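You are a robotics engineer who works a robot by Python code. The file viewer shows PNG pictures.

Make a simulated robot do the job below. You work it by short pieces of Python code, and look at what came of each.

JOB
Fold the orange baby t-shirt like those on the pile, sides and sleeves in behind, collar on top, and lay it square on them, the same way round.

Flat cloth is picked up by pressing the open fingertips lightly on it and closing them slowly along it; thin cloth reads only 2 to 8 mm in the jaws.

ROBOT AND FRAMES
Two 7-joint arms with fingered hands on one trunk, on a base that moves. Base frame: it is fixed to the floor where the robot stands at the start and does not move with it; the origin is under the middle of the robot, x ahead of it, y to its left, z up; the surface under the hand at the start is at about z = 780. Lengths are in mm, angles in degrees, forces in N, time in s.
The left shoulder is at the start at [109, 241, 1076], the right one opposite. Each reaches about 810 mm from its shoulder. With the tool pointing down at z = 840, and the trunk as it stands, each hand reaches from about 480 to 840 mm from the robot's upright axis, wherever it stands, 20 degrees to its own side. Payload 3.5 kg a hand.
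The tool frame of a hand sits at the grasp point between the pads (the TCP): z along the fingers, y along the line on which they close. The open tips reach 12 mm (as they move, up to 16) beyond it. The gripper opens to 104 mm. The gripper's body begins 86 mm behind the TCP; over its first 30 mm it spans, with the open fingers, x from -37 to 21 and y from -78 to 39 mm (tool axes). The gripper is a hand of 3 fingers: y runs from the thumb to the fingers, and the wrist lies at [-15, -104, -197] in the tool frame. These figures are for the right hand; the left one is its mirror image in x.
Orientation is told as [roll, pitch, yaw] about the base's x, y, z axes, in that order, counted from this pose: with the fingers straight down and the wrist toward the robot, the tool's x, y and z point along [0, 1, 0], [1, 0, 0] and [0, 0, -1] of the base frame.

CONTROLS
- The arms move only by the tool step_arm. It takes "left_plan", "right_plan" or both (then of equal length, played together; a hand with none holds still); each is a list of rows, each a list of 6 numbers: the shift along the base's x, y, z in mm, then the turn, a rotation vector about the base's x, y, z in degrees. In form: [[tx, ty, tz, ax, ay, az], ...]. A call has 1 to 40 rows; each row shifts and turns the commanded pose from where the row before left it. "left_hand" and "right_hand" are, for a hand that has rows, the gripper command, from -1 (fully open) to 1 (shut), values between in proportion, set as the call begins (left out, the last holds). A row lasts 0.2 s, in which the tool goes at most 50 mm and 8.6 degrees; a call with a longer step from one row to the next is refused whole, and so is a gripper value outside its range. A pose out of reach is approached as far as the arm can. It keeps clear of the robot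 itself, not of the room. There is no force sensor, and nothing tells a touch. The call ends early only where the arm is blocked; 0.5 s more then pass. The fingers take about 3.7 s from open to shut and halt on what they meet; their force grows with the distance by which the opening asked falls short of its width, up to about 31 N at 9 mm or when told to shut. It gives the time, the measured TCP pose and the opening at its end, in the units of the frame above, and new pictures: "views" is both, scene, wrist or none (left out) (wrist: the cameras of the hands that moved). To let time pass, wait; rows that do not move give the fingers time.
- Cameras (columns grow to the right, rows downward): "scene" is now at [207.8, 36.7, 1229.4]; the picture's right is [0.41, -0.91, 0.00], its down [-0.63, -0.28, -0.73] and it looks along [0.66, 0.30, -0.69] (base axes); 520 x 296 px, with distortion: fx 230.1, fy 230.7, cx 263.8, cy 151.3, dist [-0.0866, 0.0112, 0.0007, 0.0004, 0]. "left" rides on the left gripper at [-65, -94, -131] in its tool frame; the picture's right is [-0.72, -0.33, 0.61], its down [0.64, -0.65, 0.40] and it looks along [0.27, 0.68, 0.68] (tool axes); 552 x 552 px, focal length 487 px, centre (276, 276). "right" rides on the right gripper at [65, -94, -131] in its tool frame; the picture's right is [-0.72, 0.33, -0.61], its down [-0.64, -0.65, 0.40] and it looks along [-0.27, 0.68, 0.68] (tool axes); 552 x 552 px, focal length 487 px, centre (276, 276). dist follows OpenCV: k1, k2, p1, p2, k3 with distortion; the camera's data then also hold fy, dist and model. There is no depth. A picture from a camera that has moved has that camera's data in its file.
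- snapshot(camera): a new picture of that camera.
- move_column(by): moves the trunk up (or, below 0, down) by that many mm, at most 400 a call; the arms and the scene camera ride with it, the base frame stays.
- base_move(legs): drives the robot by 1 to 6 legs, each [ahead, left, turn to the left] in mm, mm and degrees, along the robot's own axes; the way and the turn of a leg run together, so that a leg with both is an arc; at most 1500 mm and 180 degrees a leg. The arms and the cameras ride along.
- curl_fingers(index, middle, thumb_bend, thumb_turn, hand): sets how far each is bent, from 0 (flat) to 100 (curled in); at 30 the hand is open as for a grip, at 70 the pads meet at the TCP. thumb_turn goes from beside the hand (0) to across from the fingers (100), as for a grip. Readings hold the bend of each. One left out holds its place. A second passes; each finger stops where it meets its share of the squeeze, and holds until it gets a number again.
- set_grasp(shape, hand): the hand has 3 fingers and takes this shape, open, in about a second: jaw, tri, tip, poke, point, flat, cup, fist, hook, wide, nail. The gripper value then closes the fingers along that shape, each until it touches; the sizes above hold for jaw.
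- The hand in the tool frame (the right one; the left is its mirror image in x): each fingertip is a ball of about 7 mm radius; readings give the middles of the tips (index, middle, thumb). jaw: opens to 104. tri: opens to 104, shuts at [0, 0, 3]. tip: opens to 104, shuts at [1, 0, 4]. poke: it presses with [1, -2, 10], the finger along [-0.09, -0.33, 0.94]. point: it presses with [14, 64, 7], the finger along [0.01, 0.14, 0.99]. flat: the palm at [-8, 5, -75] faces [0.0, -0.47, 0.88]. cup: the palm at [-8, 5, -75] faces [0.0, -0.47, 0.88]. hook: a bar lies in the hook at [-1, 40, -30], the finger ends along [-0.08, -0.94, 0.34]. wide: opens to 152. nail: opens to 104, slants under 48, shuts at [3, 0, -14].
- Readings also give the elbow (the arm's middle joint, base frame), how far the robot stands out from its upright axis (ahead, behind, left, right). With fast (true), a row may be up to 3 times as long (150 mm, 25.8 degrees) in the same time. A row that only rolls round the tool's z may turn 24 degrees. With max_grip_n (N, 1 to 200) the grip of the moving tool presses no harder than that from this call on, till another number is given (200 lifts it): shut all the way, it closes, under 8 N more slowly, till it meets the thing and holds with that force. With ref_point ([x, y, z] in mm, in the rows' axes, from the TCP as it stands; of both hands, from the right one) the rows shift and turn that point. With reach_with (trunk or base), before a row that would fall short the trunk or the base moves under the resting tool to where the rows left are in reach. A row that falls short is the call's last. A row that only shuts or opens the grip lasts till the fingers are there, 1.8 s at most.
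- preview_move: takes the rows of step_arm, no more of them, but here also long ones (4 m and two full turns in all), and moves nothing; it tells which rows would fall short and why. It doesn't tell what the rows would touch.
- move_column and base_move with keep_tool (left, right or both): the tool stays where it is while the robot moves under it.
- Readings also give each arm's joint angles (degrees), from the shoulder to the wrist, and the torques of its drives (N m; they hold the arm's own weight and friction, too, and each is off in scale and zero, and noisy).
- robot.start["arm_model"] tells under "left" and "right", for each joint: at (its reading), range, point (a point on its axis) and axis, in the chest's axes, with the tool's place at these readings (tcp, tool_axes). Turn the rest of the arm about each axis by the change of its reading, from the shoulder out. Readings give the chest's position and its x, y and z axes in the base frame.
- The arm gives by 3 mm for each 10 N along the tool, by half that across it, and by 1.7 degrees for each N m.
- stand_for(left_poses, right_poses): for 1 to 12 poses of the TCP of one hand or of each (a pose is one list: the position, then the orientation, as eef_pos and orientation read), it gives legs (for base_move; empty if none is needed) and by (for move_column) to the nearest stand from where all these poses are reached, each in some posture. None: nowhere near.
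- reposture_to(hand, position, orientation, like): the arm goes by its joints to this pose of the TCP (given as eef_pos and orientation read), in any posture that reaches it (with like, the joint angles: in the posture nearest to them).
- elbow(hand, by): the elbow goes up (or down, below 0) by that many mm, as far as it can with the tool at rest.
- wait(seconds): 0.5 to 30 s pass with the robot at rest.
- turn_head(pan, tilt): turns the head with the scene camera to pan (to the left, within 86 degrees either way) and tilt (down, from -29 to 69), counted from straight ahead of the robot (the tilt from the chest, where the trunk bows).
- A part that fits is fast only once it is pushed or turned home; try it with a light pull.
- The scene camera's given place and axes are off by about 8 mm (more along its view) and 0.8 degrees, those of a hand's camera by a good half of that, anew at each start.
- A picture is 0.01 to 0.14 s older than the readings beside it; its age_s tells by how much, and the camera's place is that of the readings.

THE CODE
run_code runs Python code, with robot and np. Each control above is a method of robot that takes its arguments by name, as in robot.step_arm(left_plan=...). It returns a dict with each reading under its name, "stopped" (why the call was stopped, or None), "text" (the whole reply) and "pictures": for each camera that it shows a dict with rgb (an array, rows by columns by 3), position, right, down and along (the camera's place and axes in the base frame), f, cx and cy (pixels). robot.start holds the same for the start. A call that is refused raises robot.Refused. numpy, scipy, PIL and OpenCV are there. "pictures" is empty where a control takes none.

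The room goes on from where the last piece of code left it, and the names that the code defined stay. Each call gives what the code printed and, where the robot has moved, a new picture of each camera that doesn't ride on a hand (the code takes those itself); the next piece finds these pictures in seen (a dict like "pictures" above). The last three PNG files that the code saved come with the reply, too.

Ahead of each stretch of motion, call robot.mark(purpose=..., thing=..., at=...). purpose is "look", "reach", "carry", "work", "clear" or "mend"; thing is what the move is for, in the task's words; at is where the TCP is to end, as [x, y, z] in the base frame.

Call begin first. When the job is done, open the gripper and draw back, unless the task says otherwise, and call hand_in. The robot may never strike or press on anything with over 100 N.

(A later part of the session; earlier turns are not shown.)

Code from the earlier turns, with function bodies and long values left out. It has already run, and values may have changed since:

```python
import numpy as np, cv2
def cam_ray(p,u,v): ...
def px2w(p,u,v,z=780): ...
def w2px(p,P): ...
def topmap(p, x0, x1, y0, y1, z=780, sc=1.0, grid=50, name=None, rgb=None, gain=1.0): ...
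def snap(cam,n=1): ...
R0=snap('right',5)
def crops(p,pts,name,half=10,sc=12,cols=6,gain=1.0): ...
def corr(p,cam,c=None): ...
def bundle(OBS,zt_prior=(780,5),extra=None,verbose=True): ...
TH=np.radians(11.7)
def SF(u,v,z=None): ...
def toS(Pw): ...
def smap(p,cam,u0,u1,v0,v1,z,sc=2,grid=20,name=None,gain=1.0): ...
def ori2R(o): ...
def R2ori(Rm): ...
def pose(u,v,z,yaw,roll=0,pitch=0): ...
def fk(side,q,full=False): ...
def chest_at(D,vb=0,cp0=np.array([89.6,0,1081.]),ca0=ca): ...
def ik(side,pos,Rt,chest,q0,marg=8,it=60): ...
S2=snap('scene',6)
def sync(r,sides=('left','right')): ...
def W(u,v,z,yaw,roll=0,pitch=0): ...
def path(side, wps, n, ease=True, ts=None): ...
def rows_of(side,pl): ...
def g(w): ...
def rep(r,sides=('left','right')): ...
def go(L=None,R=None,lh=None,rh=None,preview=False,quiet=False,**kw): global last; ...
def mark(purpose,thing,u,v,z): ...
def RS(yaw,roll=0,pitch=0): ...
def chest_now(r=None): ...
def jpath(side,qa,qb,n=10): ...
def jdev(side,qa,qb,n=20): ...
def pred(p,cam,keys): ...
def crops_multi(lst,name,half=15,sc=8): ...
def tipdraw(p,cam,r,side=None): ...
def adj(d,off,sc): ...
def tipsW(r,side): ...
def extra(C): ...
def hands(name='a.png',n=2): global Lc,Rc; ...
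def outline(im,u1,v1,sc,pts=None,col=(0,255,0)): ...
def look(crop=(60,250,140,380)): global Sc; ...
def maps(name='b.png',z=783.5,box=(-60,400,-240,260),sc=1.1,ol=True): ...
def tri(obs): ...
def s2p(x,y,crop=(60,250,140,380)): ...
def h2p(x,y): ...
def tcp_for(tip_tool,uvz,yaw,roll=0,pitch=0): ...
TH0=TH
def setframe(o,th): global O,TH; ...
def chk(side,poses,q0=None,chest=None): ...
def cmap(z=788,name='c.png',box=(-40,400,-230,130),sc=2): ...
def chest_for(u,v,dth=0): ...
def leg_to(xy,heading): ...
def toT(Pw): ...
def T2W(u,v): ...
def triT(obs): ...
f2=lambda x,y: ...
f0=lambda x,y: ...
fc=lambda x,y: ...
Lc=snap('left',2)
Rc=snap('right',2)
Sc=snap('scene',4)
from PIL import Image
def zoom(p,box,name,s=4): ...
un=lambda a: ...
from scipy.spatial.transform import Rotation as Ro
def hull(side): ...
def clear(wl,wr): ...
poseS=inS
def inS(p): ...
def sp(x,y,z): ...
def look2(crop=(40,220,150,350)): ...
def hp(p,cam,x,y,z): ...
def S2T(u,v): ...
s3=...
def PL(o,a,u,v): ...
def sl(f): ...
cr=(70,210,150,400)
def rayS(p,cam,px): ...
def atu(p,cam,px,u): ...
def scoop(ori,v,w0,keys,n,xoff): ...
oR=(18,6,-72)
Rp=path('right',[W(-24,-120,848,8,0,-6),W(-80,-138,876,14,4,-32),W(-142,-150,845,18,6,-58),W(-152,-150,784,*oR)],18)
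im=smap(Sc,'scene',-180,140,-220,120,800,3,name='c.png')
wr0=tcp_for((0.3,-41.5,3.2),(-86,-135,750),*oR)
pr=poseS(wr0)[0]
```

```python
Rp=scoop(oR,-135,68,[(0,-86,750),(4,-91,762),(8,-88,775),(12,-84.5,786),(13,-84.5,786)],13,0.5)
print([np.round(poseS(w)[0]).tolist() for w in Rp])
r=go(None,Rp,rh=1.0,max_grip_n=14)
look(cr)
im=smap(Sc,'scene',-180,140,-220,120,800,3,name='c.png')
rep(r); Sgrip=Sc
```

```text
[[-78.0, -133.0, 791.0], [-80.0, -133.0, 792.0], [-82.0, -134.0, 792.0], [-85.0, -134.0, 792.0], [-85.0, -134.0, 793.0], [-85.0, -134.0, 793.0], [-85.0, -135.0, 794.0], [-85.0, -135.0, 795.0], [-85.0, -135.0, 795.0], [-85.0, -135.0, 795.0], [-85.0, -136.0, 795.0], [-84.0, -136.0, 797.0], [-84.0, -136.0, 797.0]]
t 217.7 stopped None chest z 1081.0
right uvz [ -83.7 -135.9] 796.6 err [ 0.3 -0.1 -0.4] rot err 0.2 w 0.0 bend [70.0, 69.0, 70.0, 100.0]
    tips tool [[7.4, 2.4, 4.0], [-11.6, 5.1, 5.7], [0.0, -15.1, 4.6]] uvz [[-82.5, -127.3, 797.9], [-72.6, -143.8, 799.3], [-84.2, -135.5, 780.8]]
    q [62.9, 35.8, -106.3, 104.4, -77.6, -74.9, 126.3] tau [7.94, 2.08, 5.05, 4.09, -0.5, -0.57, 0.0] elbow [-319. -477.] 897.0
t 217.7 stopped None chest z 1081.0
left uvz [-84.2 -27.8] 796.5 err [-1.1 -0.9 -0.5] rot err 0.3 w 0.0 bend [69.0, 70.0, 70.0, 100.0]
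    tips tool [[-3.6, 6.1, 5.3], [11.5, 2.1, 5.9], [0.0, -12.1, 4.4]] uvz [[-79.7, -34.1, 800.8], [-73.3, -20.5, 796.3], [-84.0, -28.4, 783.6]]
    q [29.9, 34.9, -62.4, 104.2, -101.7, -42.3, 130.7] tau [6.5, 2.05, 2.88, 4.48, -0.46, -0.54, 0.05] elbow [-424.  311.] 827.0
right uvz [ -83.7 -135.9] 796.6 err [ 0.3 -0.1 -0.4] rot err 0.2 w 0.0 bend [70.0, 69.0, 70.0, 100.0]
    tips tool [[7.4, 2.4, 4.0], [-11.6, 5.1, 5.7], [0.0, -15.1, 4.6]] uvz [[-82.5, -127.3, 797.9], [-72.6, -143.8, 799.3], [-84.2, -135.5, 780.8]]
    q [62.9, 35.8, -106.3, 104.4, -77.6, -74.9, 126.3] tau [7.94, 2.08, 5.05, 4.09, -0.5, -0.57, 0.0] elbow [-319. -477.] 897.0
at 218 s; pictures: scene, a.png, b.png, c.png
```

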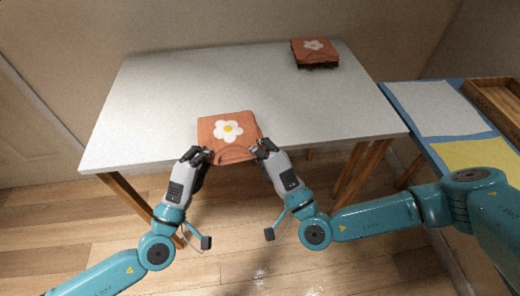

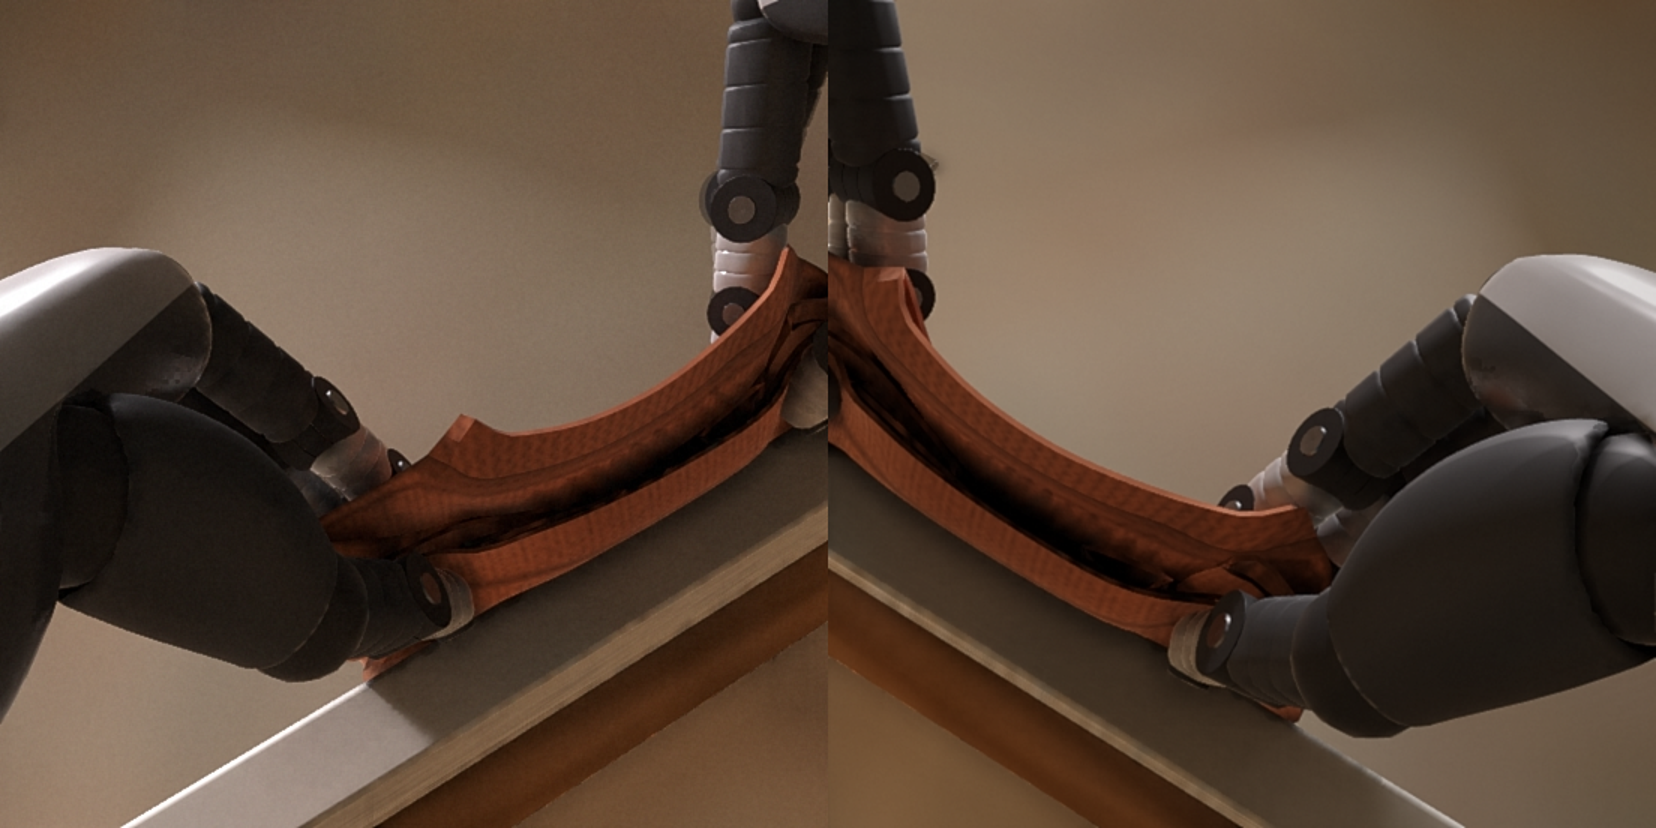

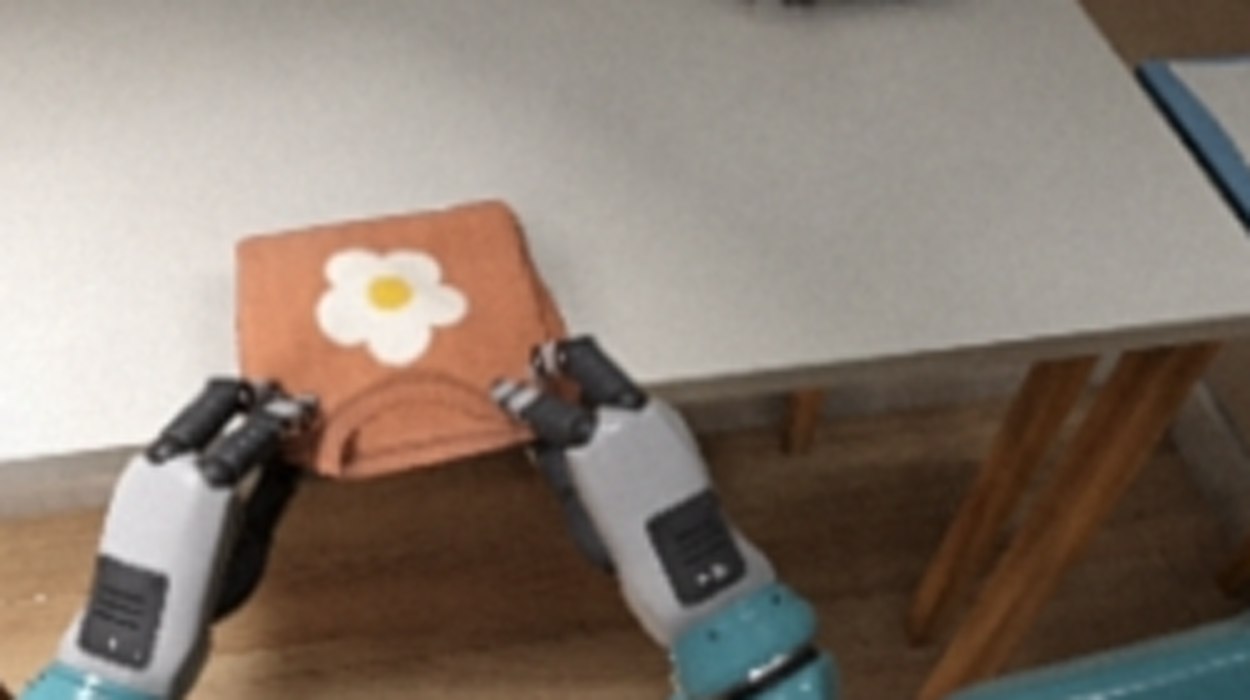

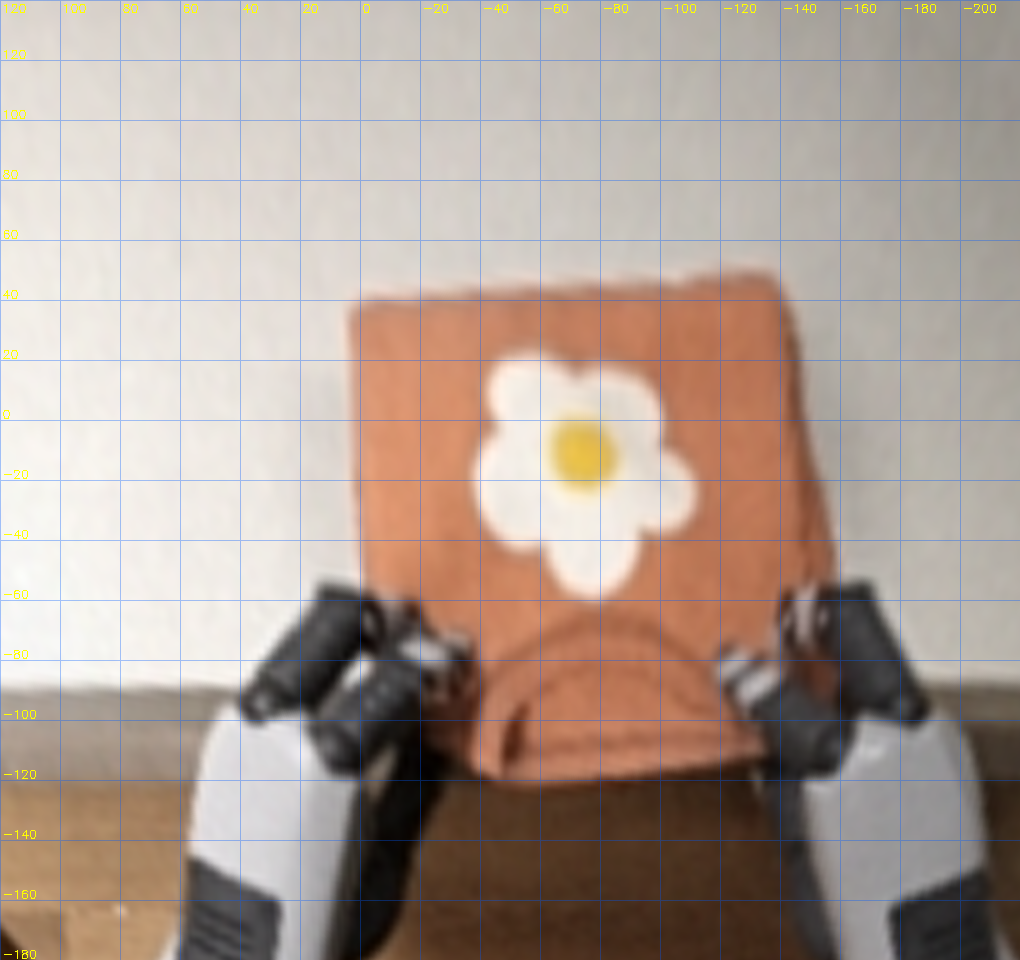

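```python
mark('carry','orange baby t-shirt, folded',-75,-82,860)
r=go(path('left',[W(-76,-26,860,-22,-6,-70)],7),path('right',[W(-76,-136,860,18,6,-70)],7))
look(cr)
```

```text
t 219.8 stopped None chest z 1080.6
left uvz [-77.2 -26.6] 860.0 err [-1.1 -0.9  0. ] rot err 0.3 w 0.0 bend [69.0, 71.0, 70.0, 100.0]
    tips tool [[-3.6, 6.1, 5.3], [11.5, 2.1, 5.9], [0.0, -12.1, 4.4]] uvz [[-72.6, -33.0, 864.1], [-66.3, -19.4, 859.6], [-77.4, -27.0, 847.1]]
    q [30.3, 36.9, -55.4, 116.9, -82.1, -34.5, 111.8] tau [6.72, 2.23, 3.5, 4.81, -0.66, -0.49, 0.1] elbow [-422.  321.] 834.0
right uvz [ -75.3 -136.4] 859.9 err [ 0.7 -0.3 -0.1] rot err 0.2 w 0.0 bend [69.0, 70.0, 70.0, 100.0]
    tips tool [[2.1, 3.6, 3.1], [-14.4, 4.1, 5.3], [-2.0, -12.4, 4.1]] uvz [[-72.4, -132.9, 862.3], [-63.7, -147.1, 861.4], [-75.0, -137.9, 846.8]]
    q [68.9, 40.4, -102.9, 116.9, -67.8, -70.9, 117.6] tau [8.95, 2.15, 6.15, 4.24, -0.69, -0.54, 0.06] elbow [-311. -497.] 926.0
at 220 s; pictures: scene, a.png, b.png
```

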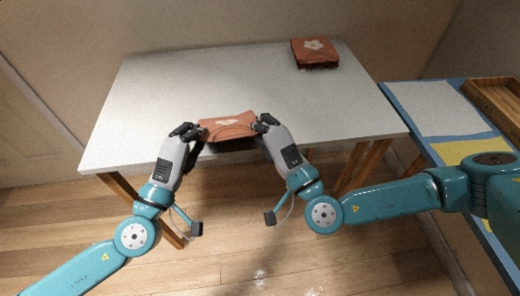

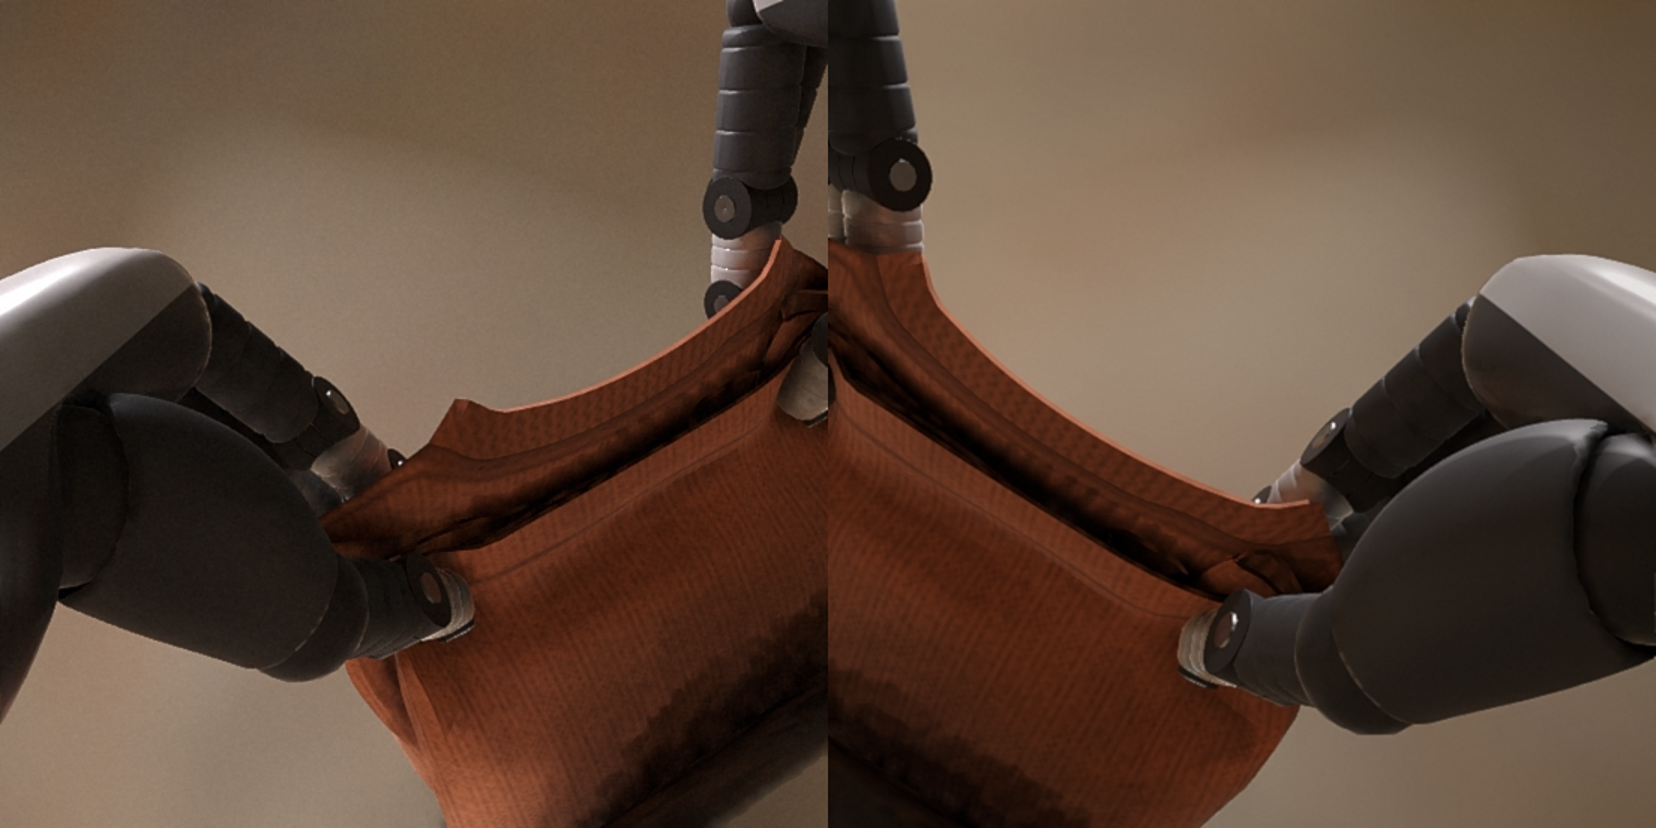

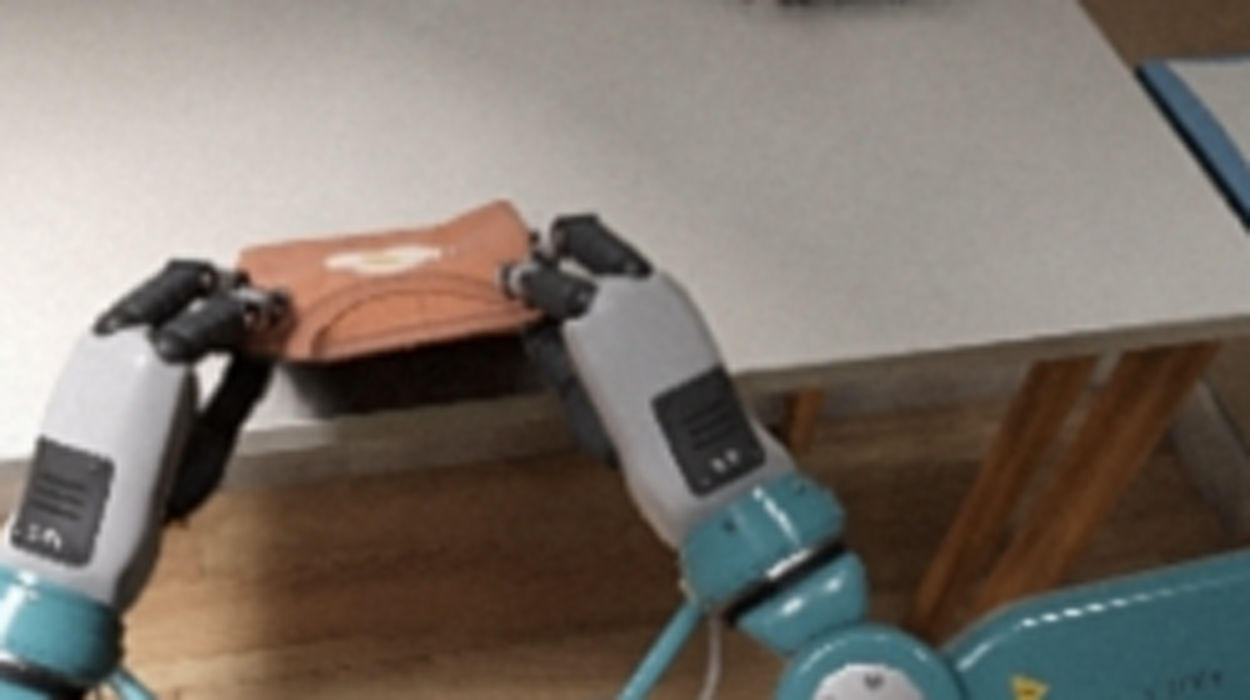

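```python
mark('carry','orange baby t-shirt, folded',-76,-82,980)
r=robot.move_column(by=120); last=r; sync(r); rep(r)
print(r['chest position'],r['chest axes'],r['stands out'])
look((60,230,140,420))
```

```text
t 221.9 stopped None chest z 1200.8
left uvz [-76.1 -26.8] 978.5 err [0. 0. 0.] rot err 0.0 w 0.0 bend [69.0, 71.0, 70.0, 100.0]
    tips tool [[-3.6, 6.1, 5.3], [11.5, 2.1, 5.9], [0.0, -12.1, 4.4]] uvz [[-71.5, -33.1, 982.6], [-65.2, -19.5, 978.1], [-76.3, -27.2, 965.6]]
    q [17.6, 24.7, -38.5, 108.5, -91.8, -17.0, 116.1] tau [6.89, 0.69, 3.03, 5.36, -0.31, -0.37, 0.06] elbow [-479.  269.] 925.0
right uvz [ -75.1 -136.1] 978.0 err [0. 0. 0.] rot err 0.0 w 0.0 bend [69.0, 70.0, 70.0, 100.0]
    tips tool [[2.1, 3.6, 3.1], [-14.4, 4.1, 5.3], [-2.0, -12.4, 4.1]] uvz [[-72.1, -132.6, 980.4], [-63.4, -146.8, 979.5], [-74.8, -137.7, 964.9]]
    q [26.5, 30.7, -52.9, 108.9, -80.5, -33.3, 110.0] tau [7.88, 1.3, 4.43, 5.91, -0.39, -0.49, -0.04] elbow [-447. -456.] 948.0
[-61.0, 66.5, 1200.8] [[0.9712, 0.1985, -0.1319], [-0.2002, 0.9798, 0.0], [0.1293, 0.0264, 0.9913]] [560.0, 240.0, 420.0, 450.0]
at 222 s; pictures: scene, a.png, b.png
```

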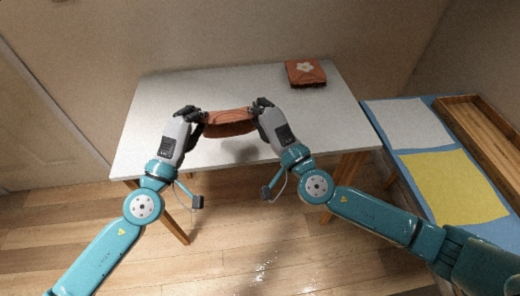

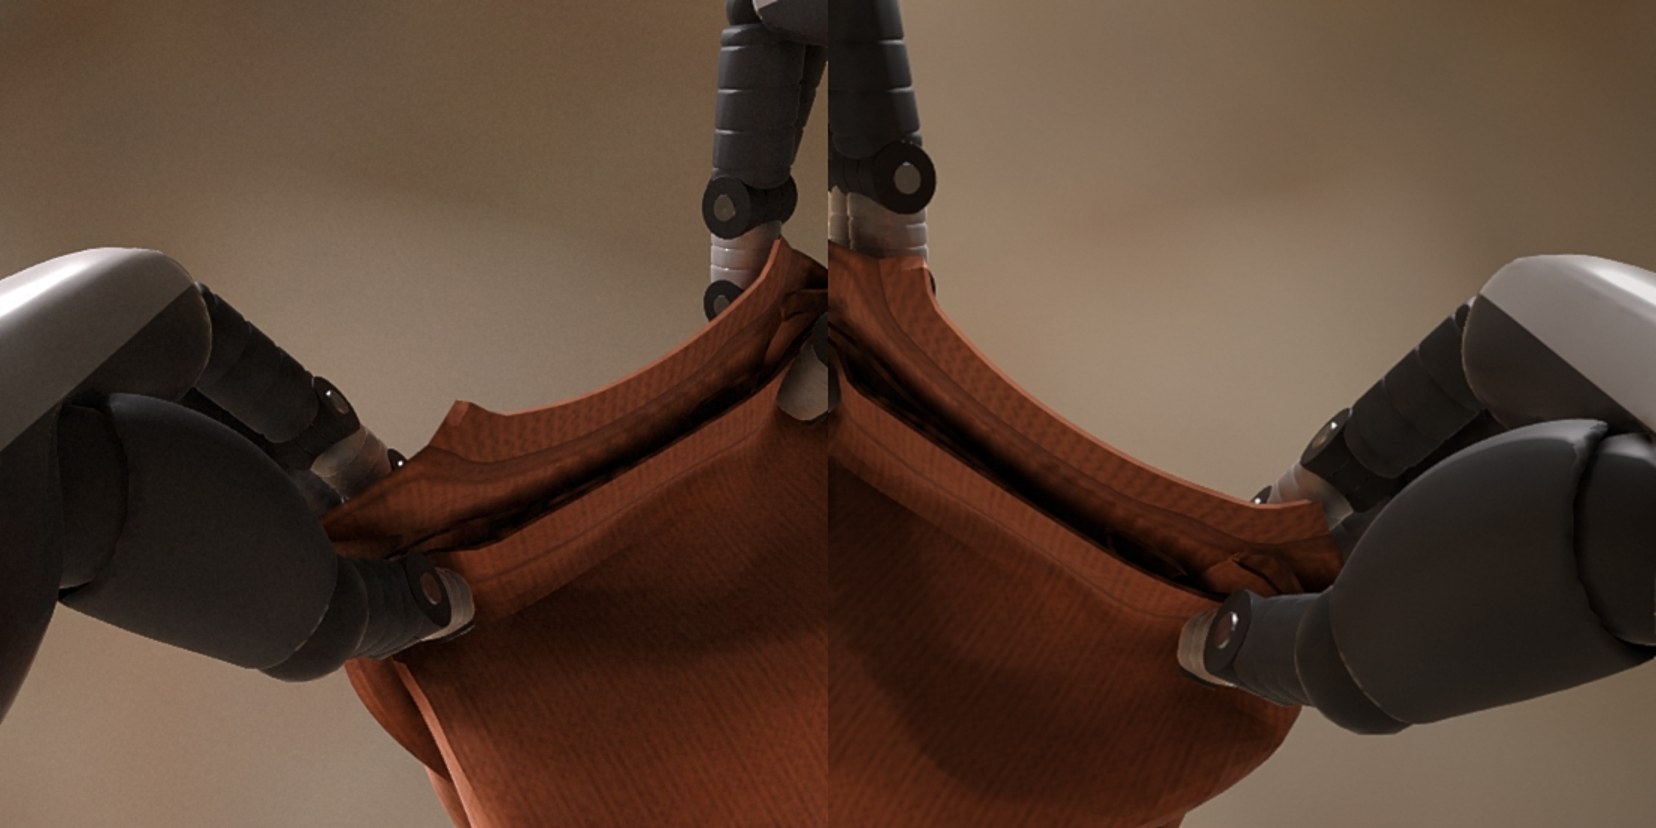

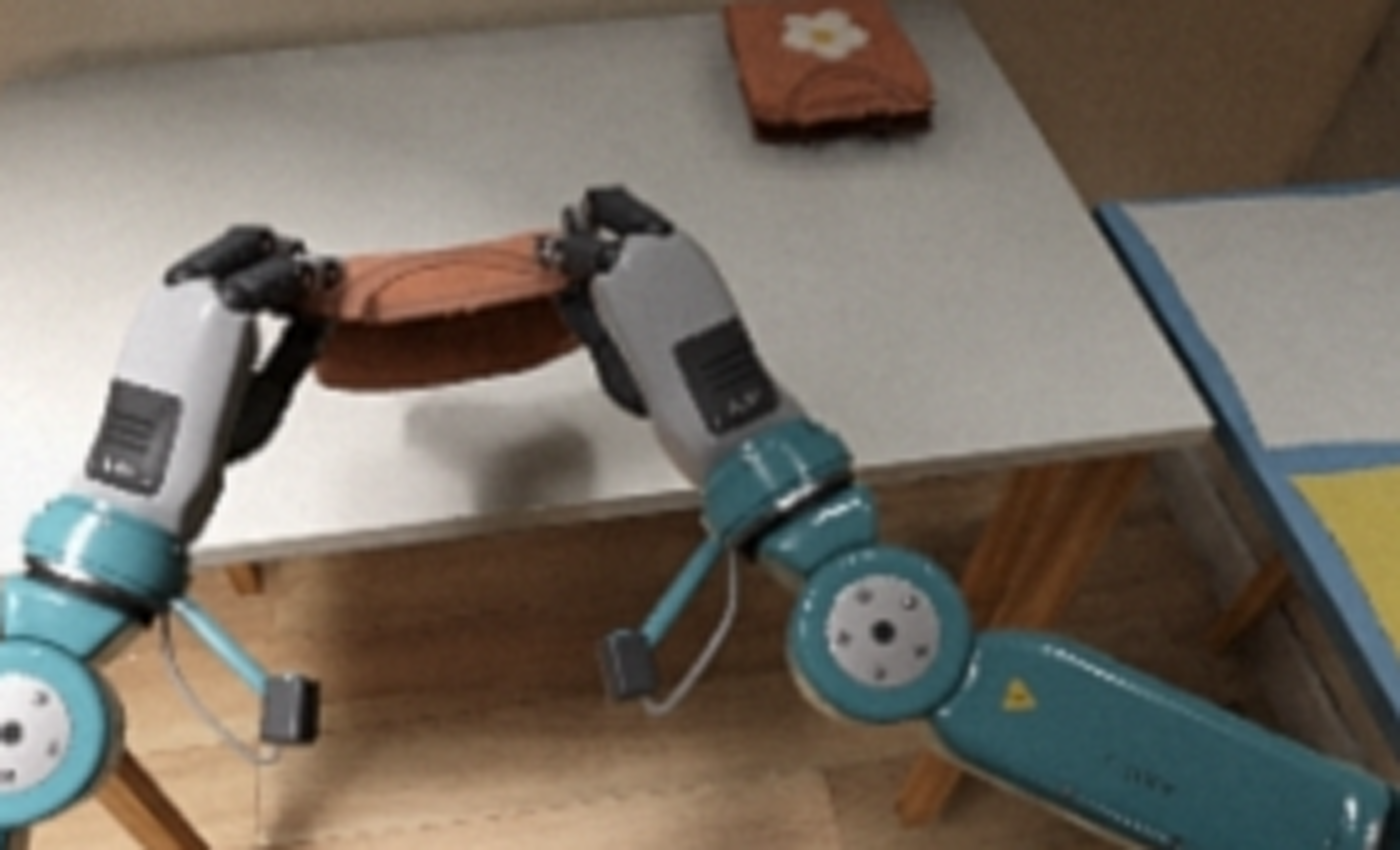

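```python
cr2=(60,230,140,420)
def sray(x,y,crop,p=None):
    q=corr(p or Sc,'scene'); a=np.array(q['position'],float); b=np.array(px2w(q,*s3(x,y,crop),780.),float)
    A_=np.r_[toS(a),a[2]]; B_=np.r_[toS(b),b[2]]; return A_,B_-A_
for nm,x,y in [('bottom L',325,385),('bottom mid',450,383),('bottom R',575,347)]:
    o,d=sray(x,y,cr2); print(nm,[np.round(o+d*(z-o[2])/d[2]).tolist() for z in (890,875,860,845)])
chp=np.array(last['chest position'],float); chR=np.array(last['chest axes'],float).T
bx=np.array(last['robot x, y, heading'],float); print(bx, toS(np.r_[bx[:2],0]))
def chest2(u,v,dth):
    Rb=Ro.from_euler('z',np.radians(bx[2])).as_matrix(); Rn=Ro.from_euler('z',TH+np.radians(dth)).as_matrix()
    rel=Rb.T@(chp-np.r_[bx[:2],0]); return (SF(u,v,0)+Rn@rel, Rn@Rb.T@chR)
for st in [(-345,-270,0),(-345,-270,-7),(-345,-270,-11)]:
    ch=chest2(*st); print('stand',st)
    chk('left',[(195,-340,978,-26,-6,-70),(355,-346,935,-26,-6,-70),(272,-346,842,-26,-6,-56),(215,-320,845,-26,-6,-56)],chest=ch)
    chk('right',[(195,-450,978,14,6,-70),(350,-455,935,14,6,-70),(266,-455,842,14,6,-56),(215,-480,845,14,6,-56)],chest=ch)
im=smap(Sc,'scene',-700,450,-1000,-250,780,0.8,name='c.png',grid=100)
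```

```text
bottom L [[-55.0, -11.0, 890.0], [-41.0, -8.0, 875.0], [-28.0, -4.0, 860.0], [-14.0, -1.0, 845.0]]
bottom mid [[-63.0, -76.0, 890.0], [-50.0, -75.0, 875.0], [-36.0, -74.0, 860.0], [-23.0, -73.0, 845.0]]
bottom R [[-47.0, -144.0, 890.0], [-33.0, -146.0, 875.0], [-19.0, -147.0, 860.0], [-5.0, -149.0, 845.0]]
[-107.2   54.4   11.5] [-617.18633456  -83.62142505]
stand (-345, -270, 0)
left (195, -340, 978, -26, -6, -70) err 0.0 [ 23.   7. -47.  97. -91. -18. 105.] elbow [-176.   -9.] 913.0
left (355, -346, 935, -26, -6, -70) err 0.0 [ 65.  -4. -92.  33. -95. -45. 168.] elbow [-26. -75.] 1036.0
left (272, -346, 842, -26, -6, -56) err 0.0 [ 56.   7. -91.  59. -75. -40. 139.] elbow [-52. -16.] 996.0
left (215, -320, 845, -26, -6, -56) err 0.0 [ 52.  18. -92.  79. -70. -46. 127.] elbow [-72.  39.] 986.0
right (195, -450, 978, 14, 6, -70) err 0.0 [ 21.  50. -47. 113. -87. -37. 130.] elbow [-208. -726.] 999.0
right (350, -455, 935, 14, 6, -70) err 0.0 [  52.   34.  -68.   66. -104.  -39.  164.] elbow [ -85. -653.] 1014.0
right (266, -455, 842, 14, 6, -56) err 0.0 [ 40.  41. -68.  82. -89. -35. 147.] elbow [-139. -687.] 996.0
right (215, -480, 845, 14, 6, -56) err 0.0 [ 34.  50. -68.  93. -88. -39. 145.] elbow [-174. -722.] 1010.0
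stand (-345, -270, -7)
left (195, -340, 978, -26, -6, -70) err 0.0 [ 19.  13. -42. 104. -86. -21. 100.] elbow [-163.    1.] 910.0
left (355, -346, 935, -26, -6, -70) err 0.0 [  51.    8.  -59.   52. -115.  -33.  158.] elbow [-30. -46.] 989.0
left (272, -346, 842, -26, -6, -56) err 0.0 [ 36.  12. -55.  70. -94. -25. 128.] elbow [-90. -17.] 941.0
left (215, -320, 845, -26, -6, -56) err 0.0 [ 26.  19. -54.  87. -85. -26. 115.] elbow [-133.   26.] 925.0
right (195, -450, 978, 14, 6, -70) err 0.0 [ 29.  42. -52. 107. -89. -31. 131.] elbow [-226. -710.] 982.0
right (350, -455, 935, 14, 6, -70) err 0.0 [ 66.  23. -93.  55. -93. -47. 170.] elbow [ -75. -637.] 1045.0
right (266, -455, 842, 14, 6, -56) err 0.0 [ 58.  33. -95.  74. -80. -43. 152.] elbow [-120. -680.] 1027.0
right (215, -480, 845, 14, 6, -56) err 0.0 [ 56.  43. -96.  87. -80. -47. 148.] elbow [-154. -719.] 1036.0
stand (-345, -270, -11)
left (195, -340, 978, -26, -6, -70) err 0.0 [ 16.  16. -40. 107. -85. -23.  99.] elbow [-154.    9.] 910.0
left (355, -346, 935, -26, -6, -70) err 0.0 [  46.   13.  -53.   60. -114.  -31.  153.] elbow [-27. -38.] 975.0
left (272, -346, 842, -26, -6, -56) err 0.0 [ 31.  15. -50.  75. -91. -24. 124.] elbow [-87. -13.] 934.0
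left (215, -320, 845, -26, -6, -56) err 0.0 [ 22.  22. -50.  91. -84. -27. 114.] elbow [-128.   30.] 924.0
right (195, -450, 978, 14, 6, -70) err 0.0 [ 33.  38. -55. 104. -91. -28. 132.] elbow [-233. -702.] 977.0
right (350, -455, 935, 14, 6, -70) err 4.4 [ 69.  16. -99.  49. -90. -48. 172.] elbow [ -81. -623.] 1052.0
right (266, -455, 842, 14, 6, -56) err 0.0 [  63.   27. -102.   69.  -79.  -44.  156.] elbow [-122. -670.] 1033.0
right (215, -480, 845, 14, 6, -56) err 0.0 [  61.   37. -102.   83.  -79.  -47.  151.] elbow [-155. -712.] 1040.0
at 222 s; pictures: c.png
```

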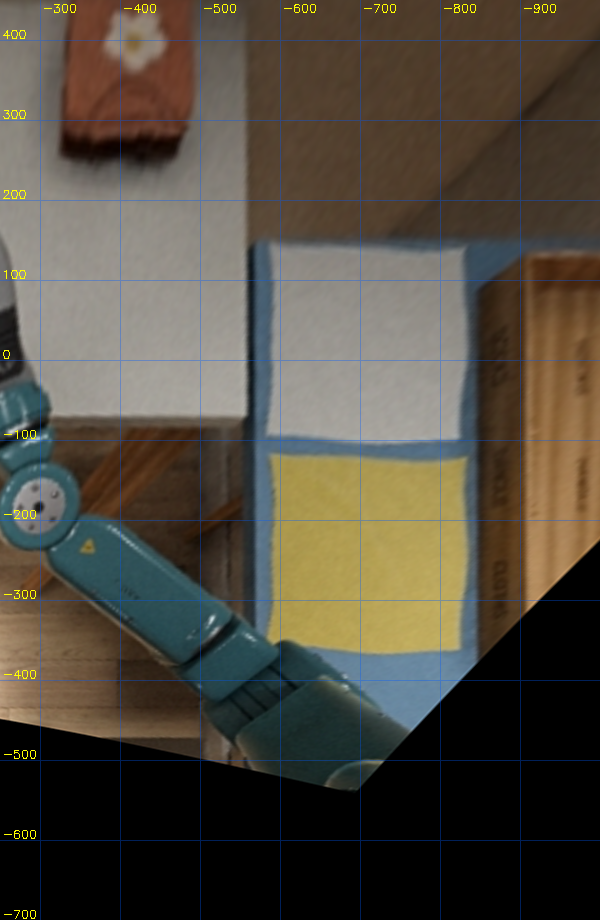

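```python
ims=[]
for p_,cam in [(Sc,'scene'),(Sgrip,'scene'),(S2,'scene'),(R0,'right')]:
    try:
        smap(p_,cam,200,440,-500,-290,818,2,name='t.png'); ims.append(np.array(Image.open('t.png').convert('RGB')))
    except Exception as e: print(cam,e)
Image.fromarray(np.hstack(ims)).save('c.png')
ch=chest2(-340,-272,-5)
chk('left',[(199,-262,978,-27,-6,-70),(355,-346,945,-27,-6,-62),(320,-346,895,-27,-6,-60),(272,-346,842,-27,-6,-56),(215,-320,845,-27,-6,-56)],chest=ch)
chk('right',[(190,-372,978,13,6,-70),(345,-455,945,13,6,-62),(310,-455,895,13,6,-60),(262,-455,842,13,6,-56),(205,-480,845,13,6,-56)],chest=ch)
```

```text
left (199, -262, 978, -27, -6, -70) err 0.0 [ 17.  25. -38. 109. -91. -17. 115.] elbow [-175.   68.] 924.0
left (355, -346, 945, -27, -6, -62) err 0.0 [  49.    8.  -52.   62. -101.  -17.  139.] elbow [-37. -35.] 984.0
left (320, -346, 895, -27, -6, -60) err 0.0 [  43.    9.  -54.   64. -102.  -21.  139.] elbow [-61. -28.] 963.0
left (272, -346, 842, -27, -6, -56) err 0.0 [  35.   10.  -53.   69. -100.  -21.  132.] elbow [-97. -22.] 938.0
left (215, -320, 845, -27, -6, -56) err 0.0 [ 24.  17. -51.  86. -90. -22. 117.] elbow [-144.   20.] 920.0
right (190, -372, 978, 13, 6, -70) err 0.0 [ 26.  31. -53. 110. -81. -34. 110.] elbow [-206. -661.] 947.0
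right (345, -455, 945, 13, 6, -62) err 0.0 [ 50.  30. -60.  73. -94. -22. 148.] elbow [-108. -658.] 1006.0
right (310, -455, 895, 13, 6, -60) err 0.0 [ 45.  31. -62.  75. -96. -26. 149.] elbow [-131. -665.] 991.0
right (262, -455, 842, 13, 6, -56) err 0.0 [ 38.  34. -63.  79. -94. -29. 145.] elbow [-163. -674.] 975.0
right (205, -480, 845, 13, 6, -56) err 0.0 [ 30.  43. -62.  92. -92. -32. 142.] elbow [-207. -712.] 985.0
at 222 s; pictures: t.png, c.png
```

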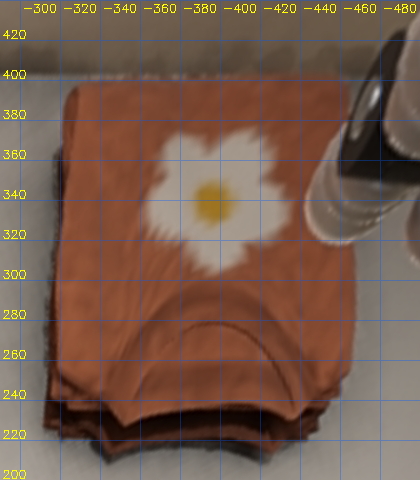

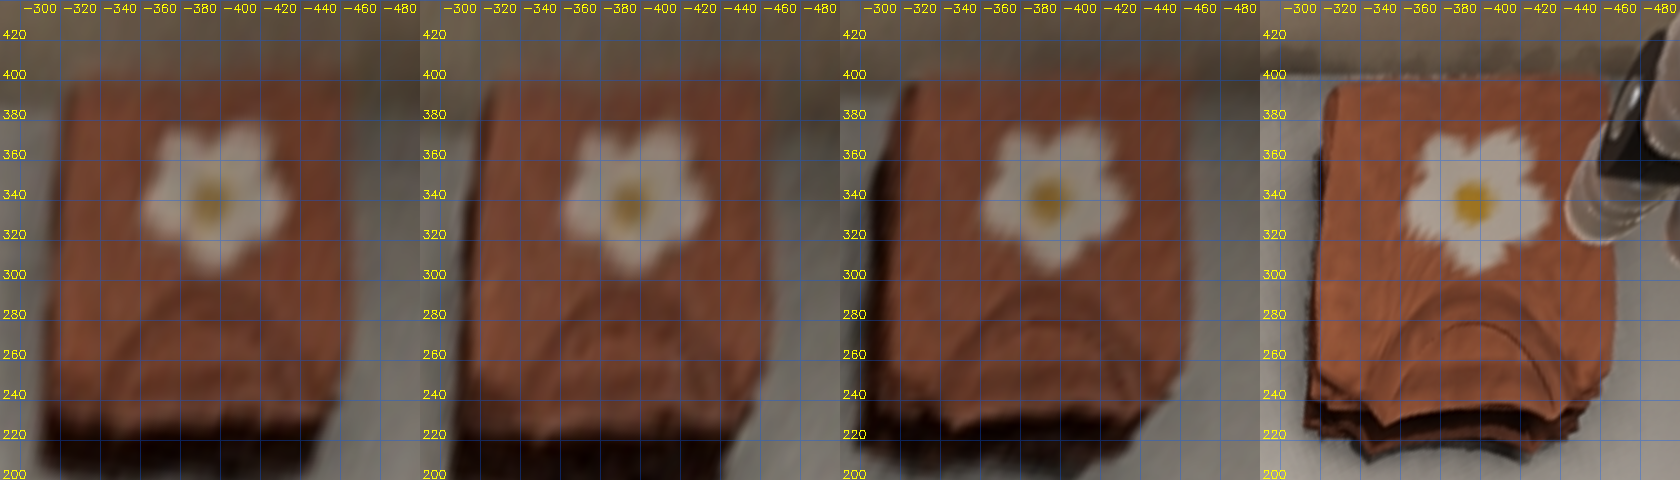

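```python
leg=leg_to(SF(-342,-270,0)[:2],np.degrees(TH0)-5); print(leg)
mark('carry','orange baby t-shirt, folded, to the pile',197,-315,978)
r=robot.base_move(legs=[leg]); last=r; sync(r); rep(r)
print(r['robot x, y, heading'], toS(np.r_[r['robot x, y, heading'][:2],0]))
look((50,200,170,400))
```

```text
[283.44061856221333, -173.75424375986435, -4.800000000000001]
t 224.7 stopped None chest z 1201.0
left uvz [ 202.4 -260. ] 979.6 err [0. 0. 0.] rot err 0.0 w 0.0 bend [69.0, 71.0, 70.0, 100.0]
    tips tool [[-3.6, 6.1, 5.3], [11.5, 2.1, 5.9], [0.0, -12.1, 4.4]] uvz [[206.5, -266.7, 983.7], [213.8, -253.7, 979.2], [202.2, -260.4, 966.7]]
    q [17.6, 24.7, -38.5, 108.6, -91.6, -17.0, 115.9] tau [7.42, 1.41, 2.62, 5.35, -0.31, -0.45, 0.05] elbow [-174.   68.] 925.0
right uvz [ 194.2 -369.4] 979.2 err [0. 0. 0.] rot err 0.0 w 0.0 bend [69.0, 70.0, 70.0, 100.0]
    tips tool [[2.1, 3.6, 3.1], [-14.4, 4.1, 5.3], [-2.0, -12.4, 4.1]] uvz [[197.5, -366.2, 981.6], [204.9, -381.0, 980.7], [194.4, -371.0, 966.1]]
    q [26.5, 30.8, -53.0, 109.1, -80.4, -33.5, 110.0] tau [7.25, 0.99, 5.07, 6.22, -0.31, -0.42, 0.04] elbow [-202. -658.] 948.0
[199.1, -69.7, 6.8] [-342.41629102 -267.25672441]
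at 226 s; pictures: scene, a.png, b.png
```

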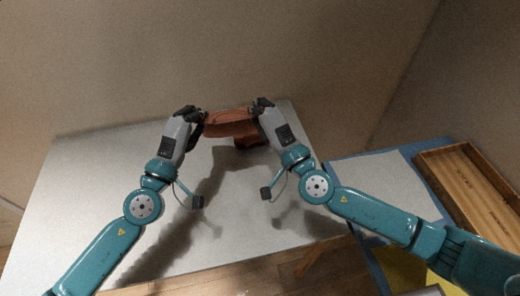

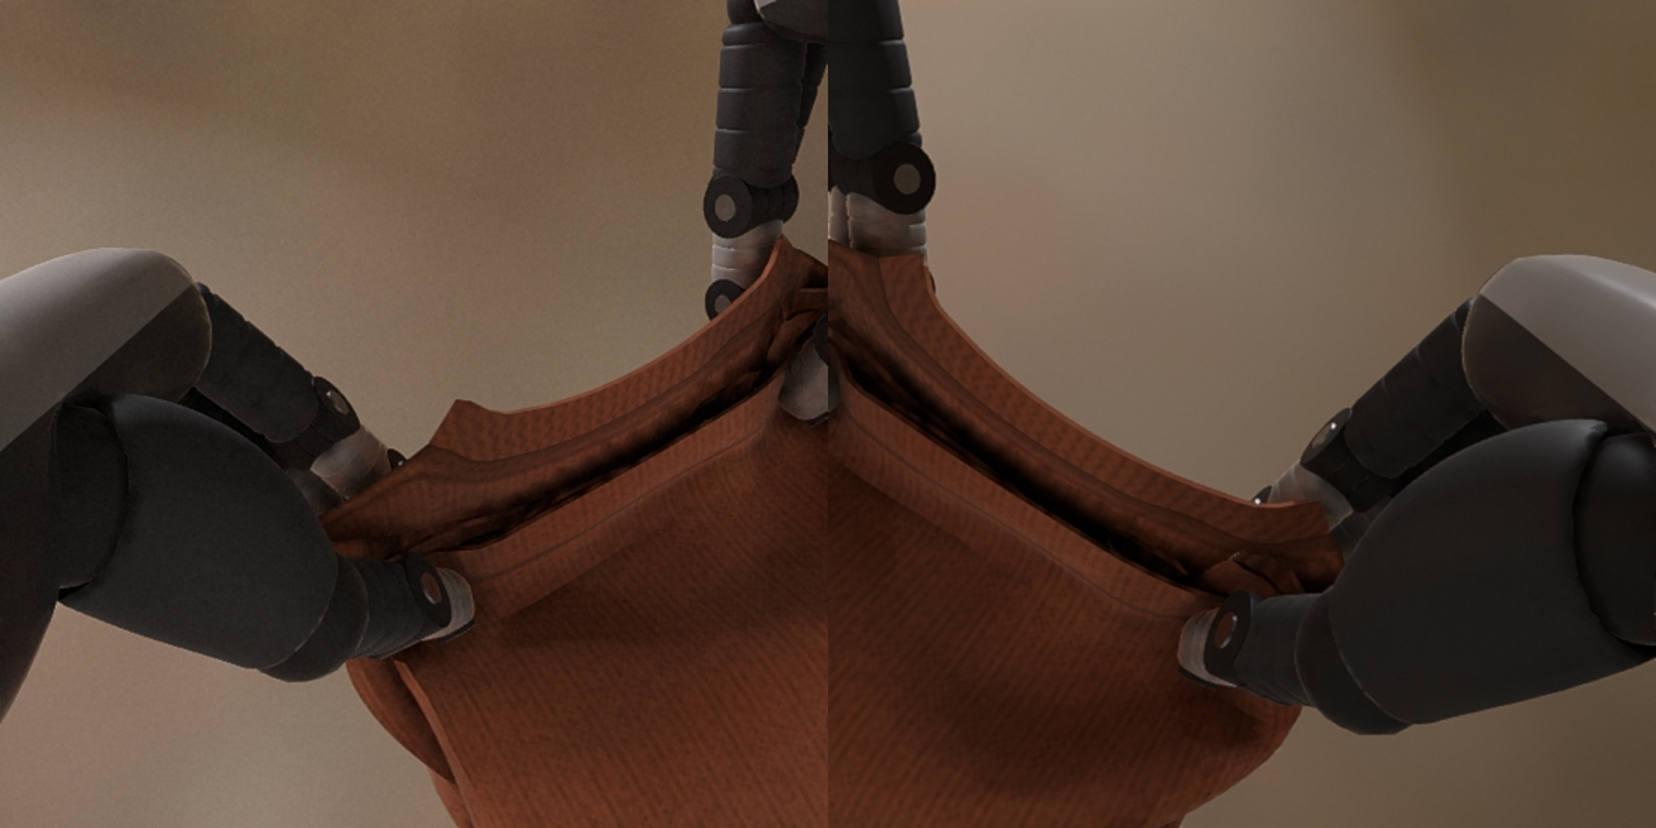

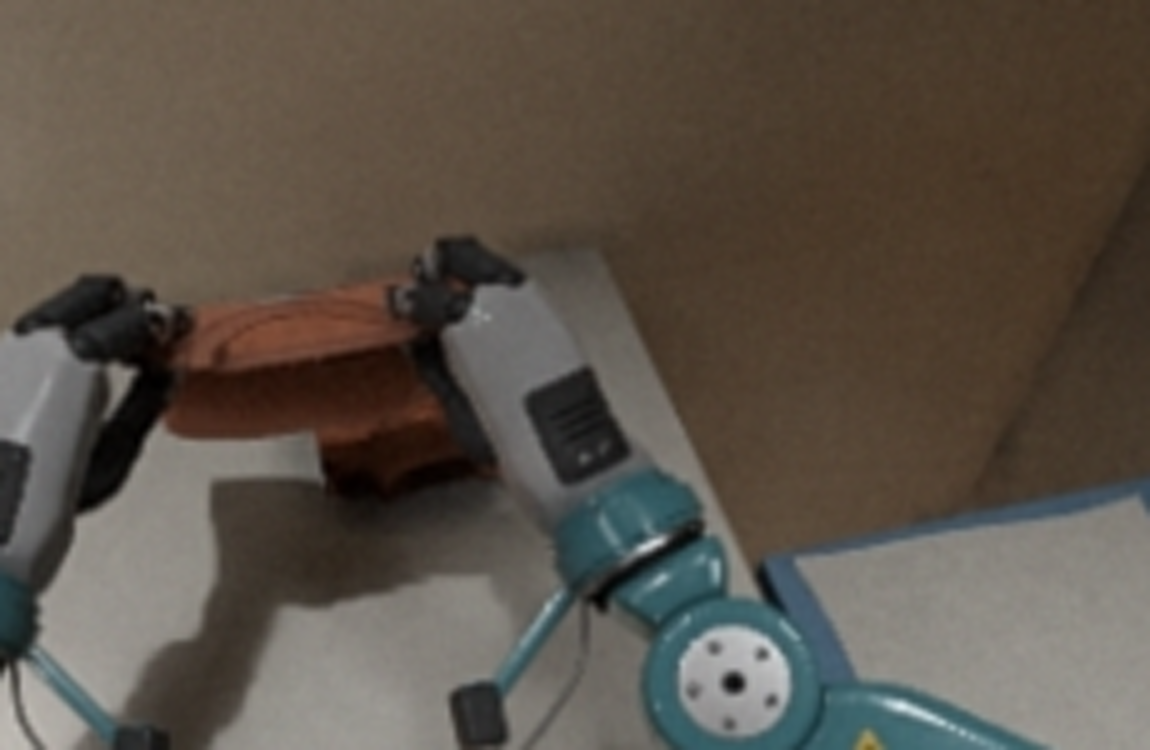

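```python
def pair(u,v,z,a,pitch,half=55):
    l=PL((u,v),a,0,half); r_=PL((u,v),a,0,-half)
    return W(l[0],l[1],z,-22+a,-6,pitch), W(r_[0],r_[1],z,18+a,6,pitch)
def pgo(keys,n,**kw):
    ps=[pair(*k) for k in keys]
    return go(path('left',[p[0] for p in ps],n),path('right',[p[1] for p in ps],n),**kw)
keys=[(290,-375,975,-4,-67),(348,-398,957,-3.5,-65)]
t=pgo(keys,12,preview=True)
if 'every row is in reach' in t['text']:
    mark('carry','orange baby t-shirt, folded, onto the pile',348,-398,957)
    r=pgo(keys,12)
    cr3=(60,180,180,340)
    look(cr3)
    im=Image.open('b.png'); Image.fromarray(np.clip(255*(np.array(im)/255.)**0.65,0,255).astype(np.uint8)).save('b.png')
```

```text
left_plan 12 max step 19.5 0.6
right_plan 12 max step 19.6 0.6
every row is in reach
left fingertips at the last pose, as now bent (base frame): [[899.0, -8.0, 961.0], [903.0, 7.0, 956.0], [892.0, -2.0, 945.0]]
right fingertips at the last pose, as now bent (base frame): [[912.0, -107.0, 959.0], [922.0, -120.0, 958.0], [908.0, -114.0, 944.0]]
t 229.4 stopped None chest z 1200.6
left uvz [ 351.5 -342.7] 957.3 err [0.1 0.4 0.3] rot err 0.3 w 0.0 bend [69.0, 71.0, 70.0, 100.0]
    tips tool [[-3.6, 6.1, 5.3], [11.5, 2.1, 5.9], [0.0, -12.1, 4.4]] uvz [[356.0, -349.5, 960.8], [362.8, -336.1, 956.3], [350.3, -342.6, 944.5]]
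    q [49.0, 8.5, -53.2, 63.5, -100.9, -21.1, 138.8] tau [12.82, -1.09, 3.1, 4.46, -0.33, -0.77, 0.08] elbow [-40. -32.] 983.0
right uvz [ 343.6 -452.1] 957.1 err [-1.1  0.6  0.1] rot err 0.1 w 0.0 bend [69.0, 70.0, 70.0, 100.0]
    tips tool [[2.1, 3.6, 3.1], [-14.4, 4.1, 5.3], [-2.0, -12.4, 4.1]] uvz [[347.0, -448.8, 959.2], [354.7, -463.5, 958.0], [342.7, -454.0, 944.1]]
    q [50.3, 29.3, -58.9, 72.2, -103.0, -23.4, 156.2] tau [12.45, 2.24, 6.5, 4.72, -0.03, -0.93, 0.11] elbow [-109. -657.] 1006.0
at 230 s; pictures: scene, a.png, b.png
```

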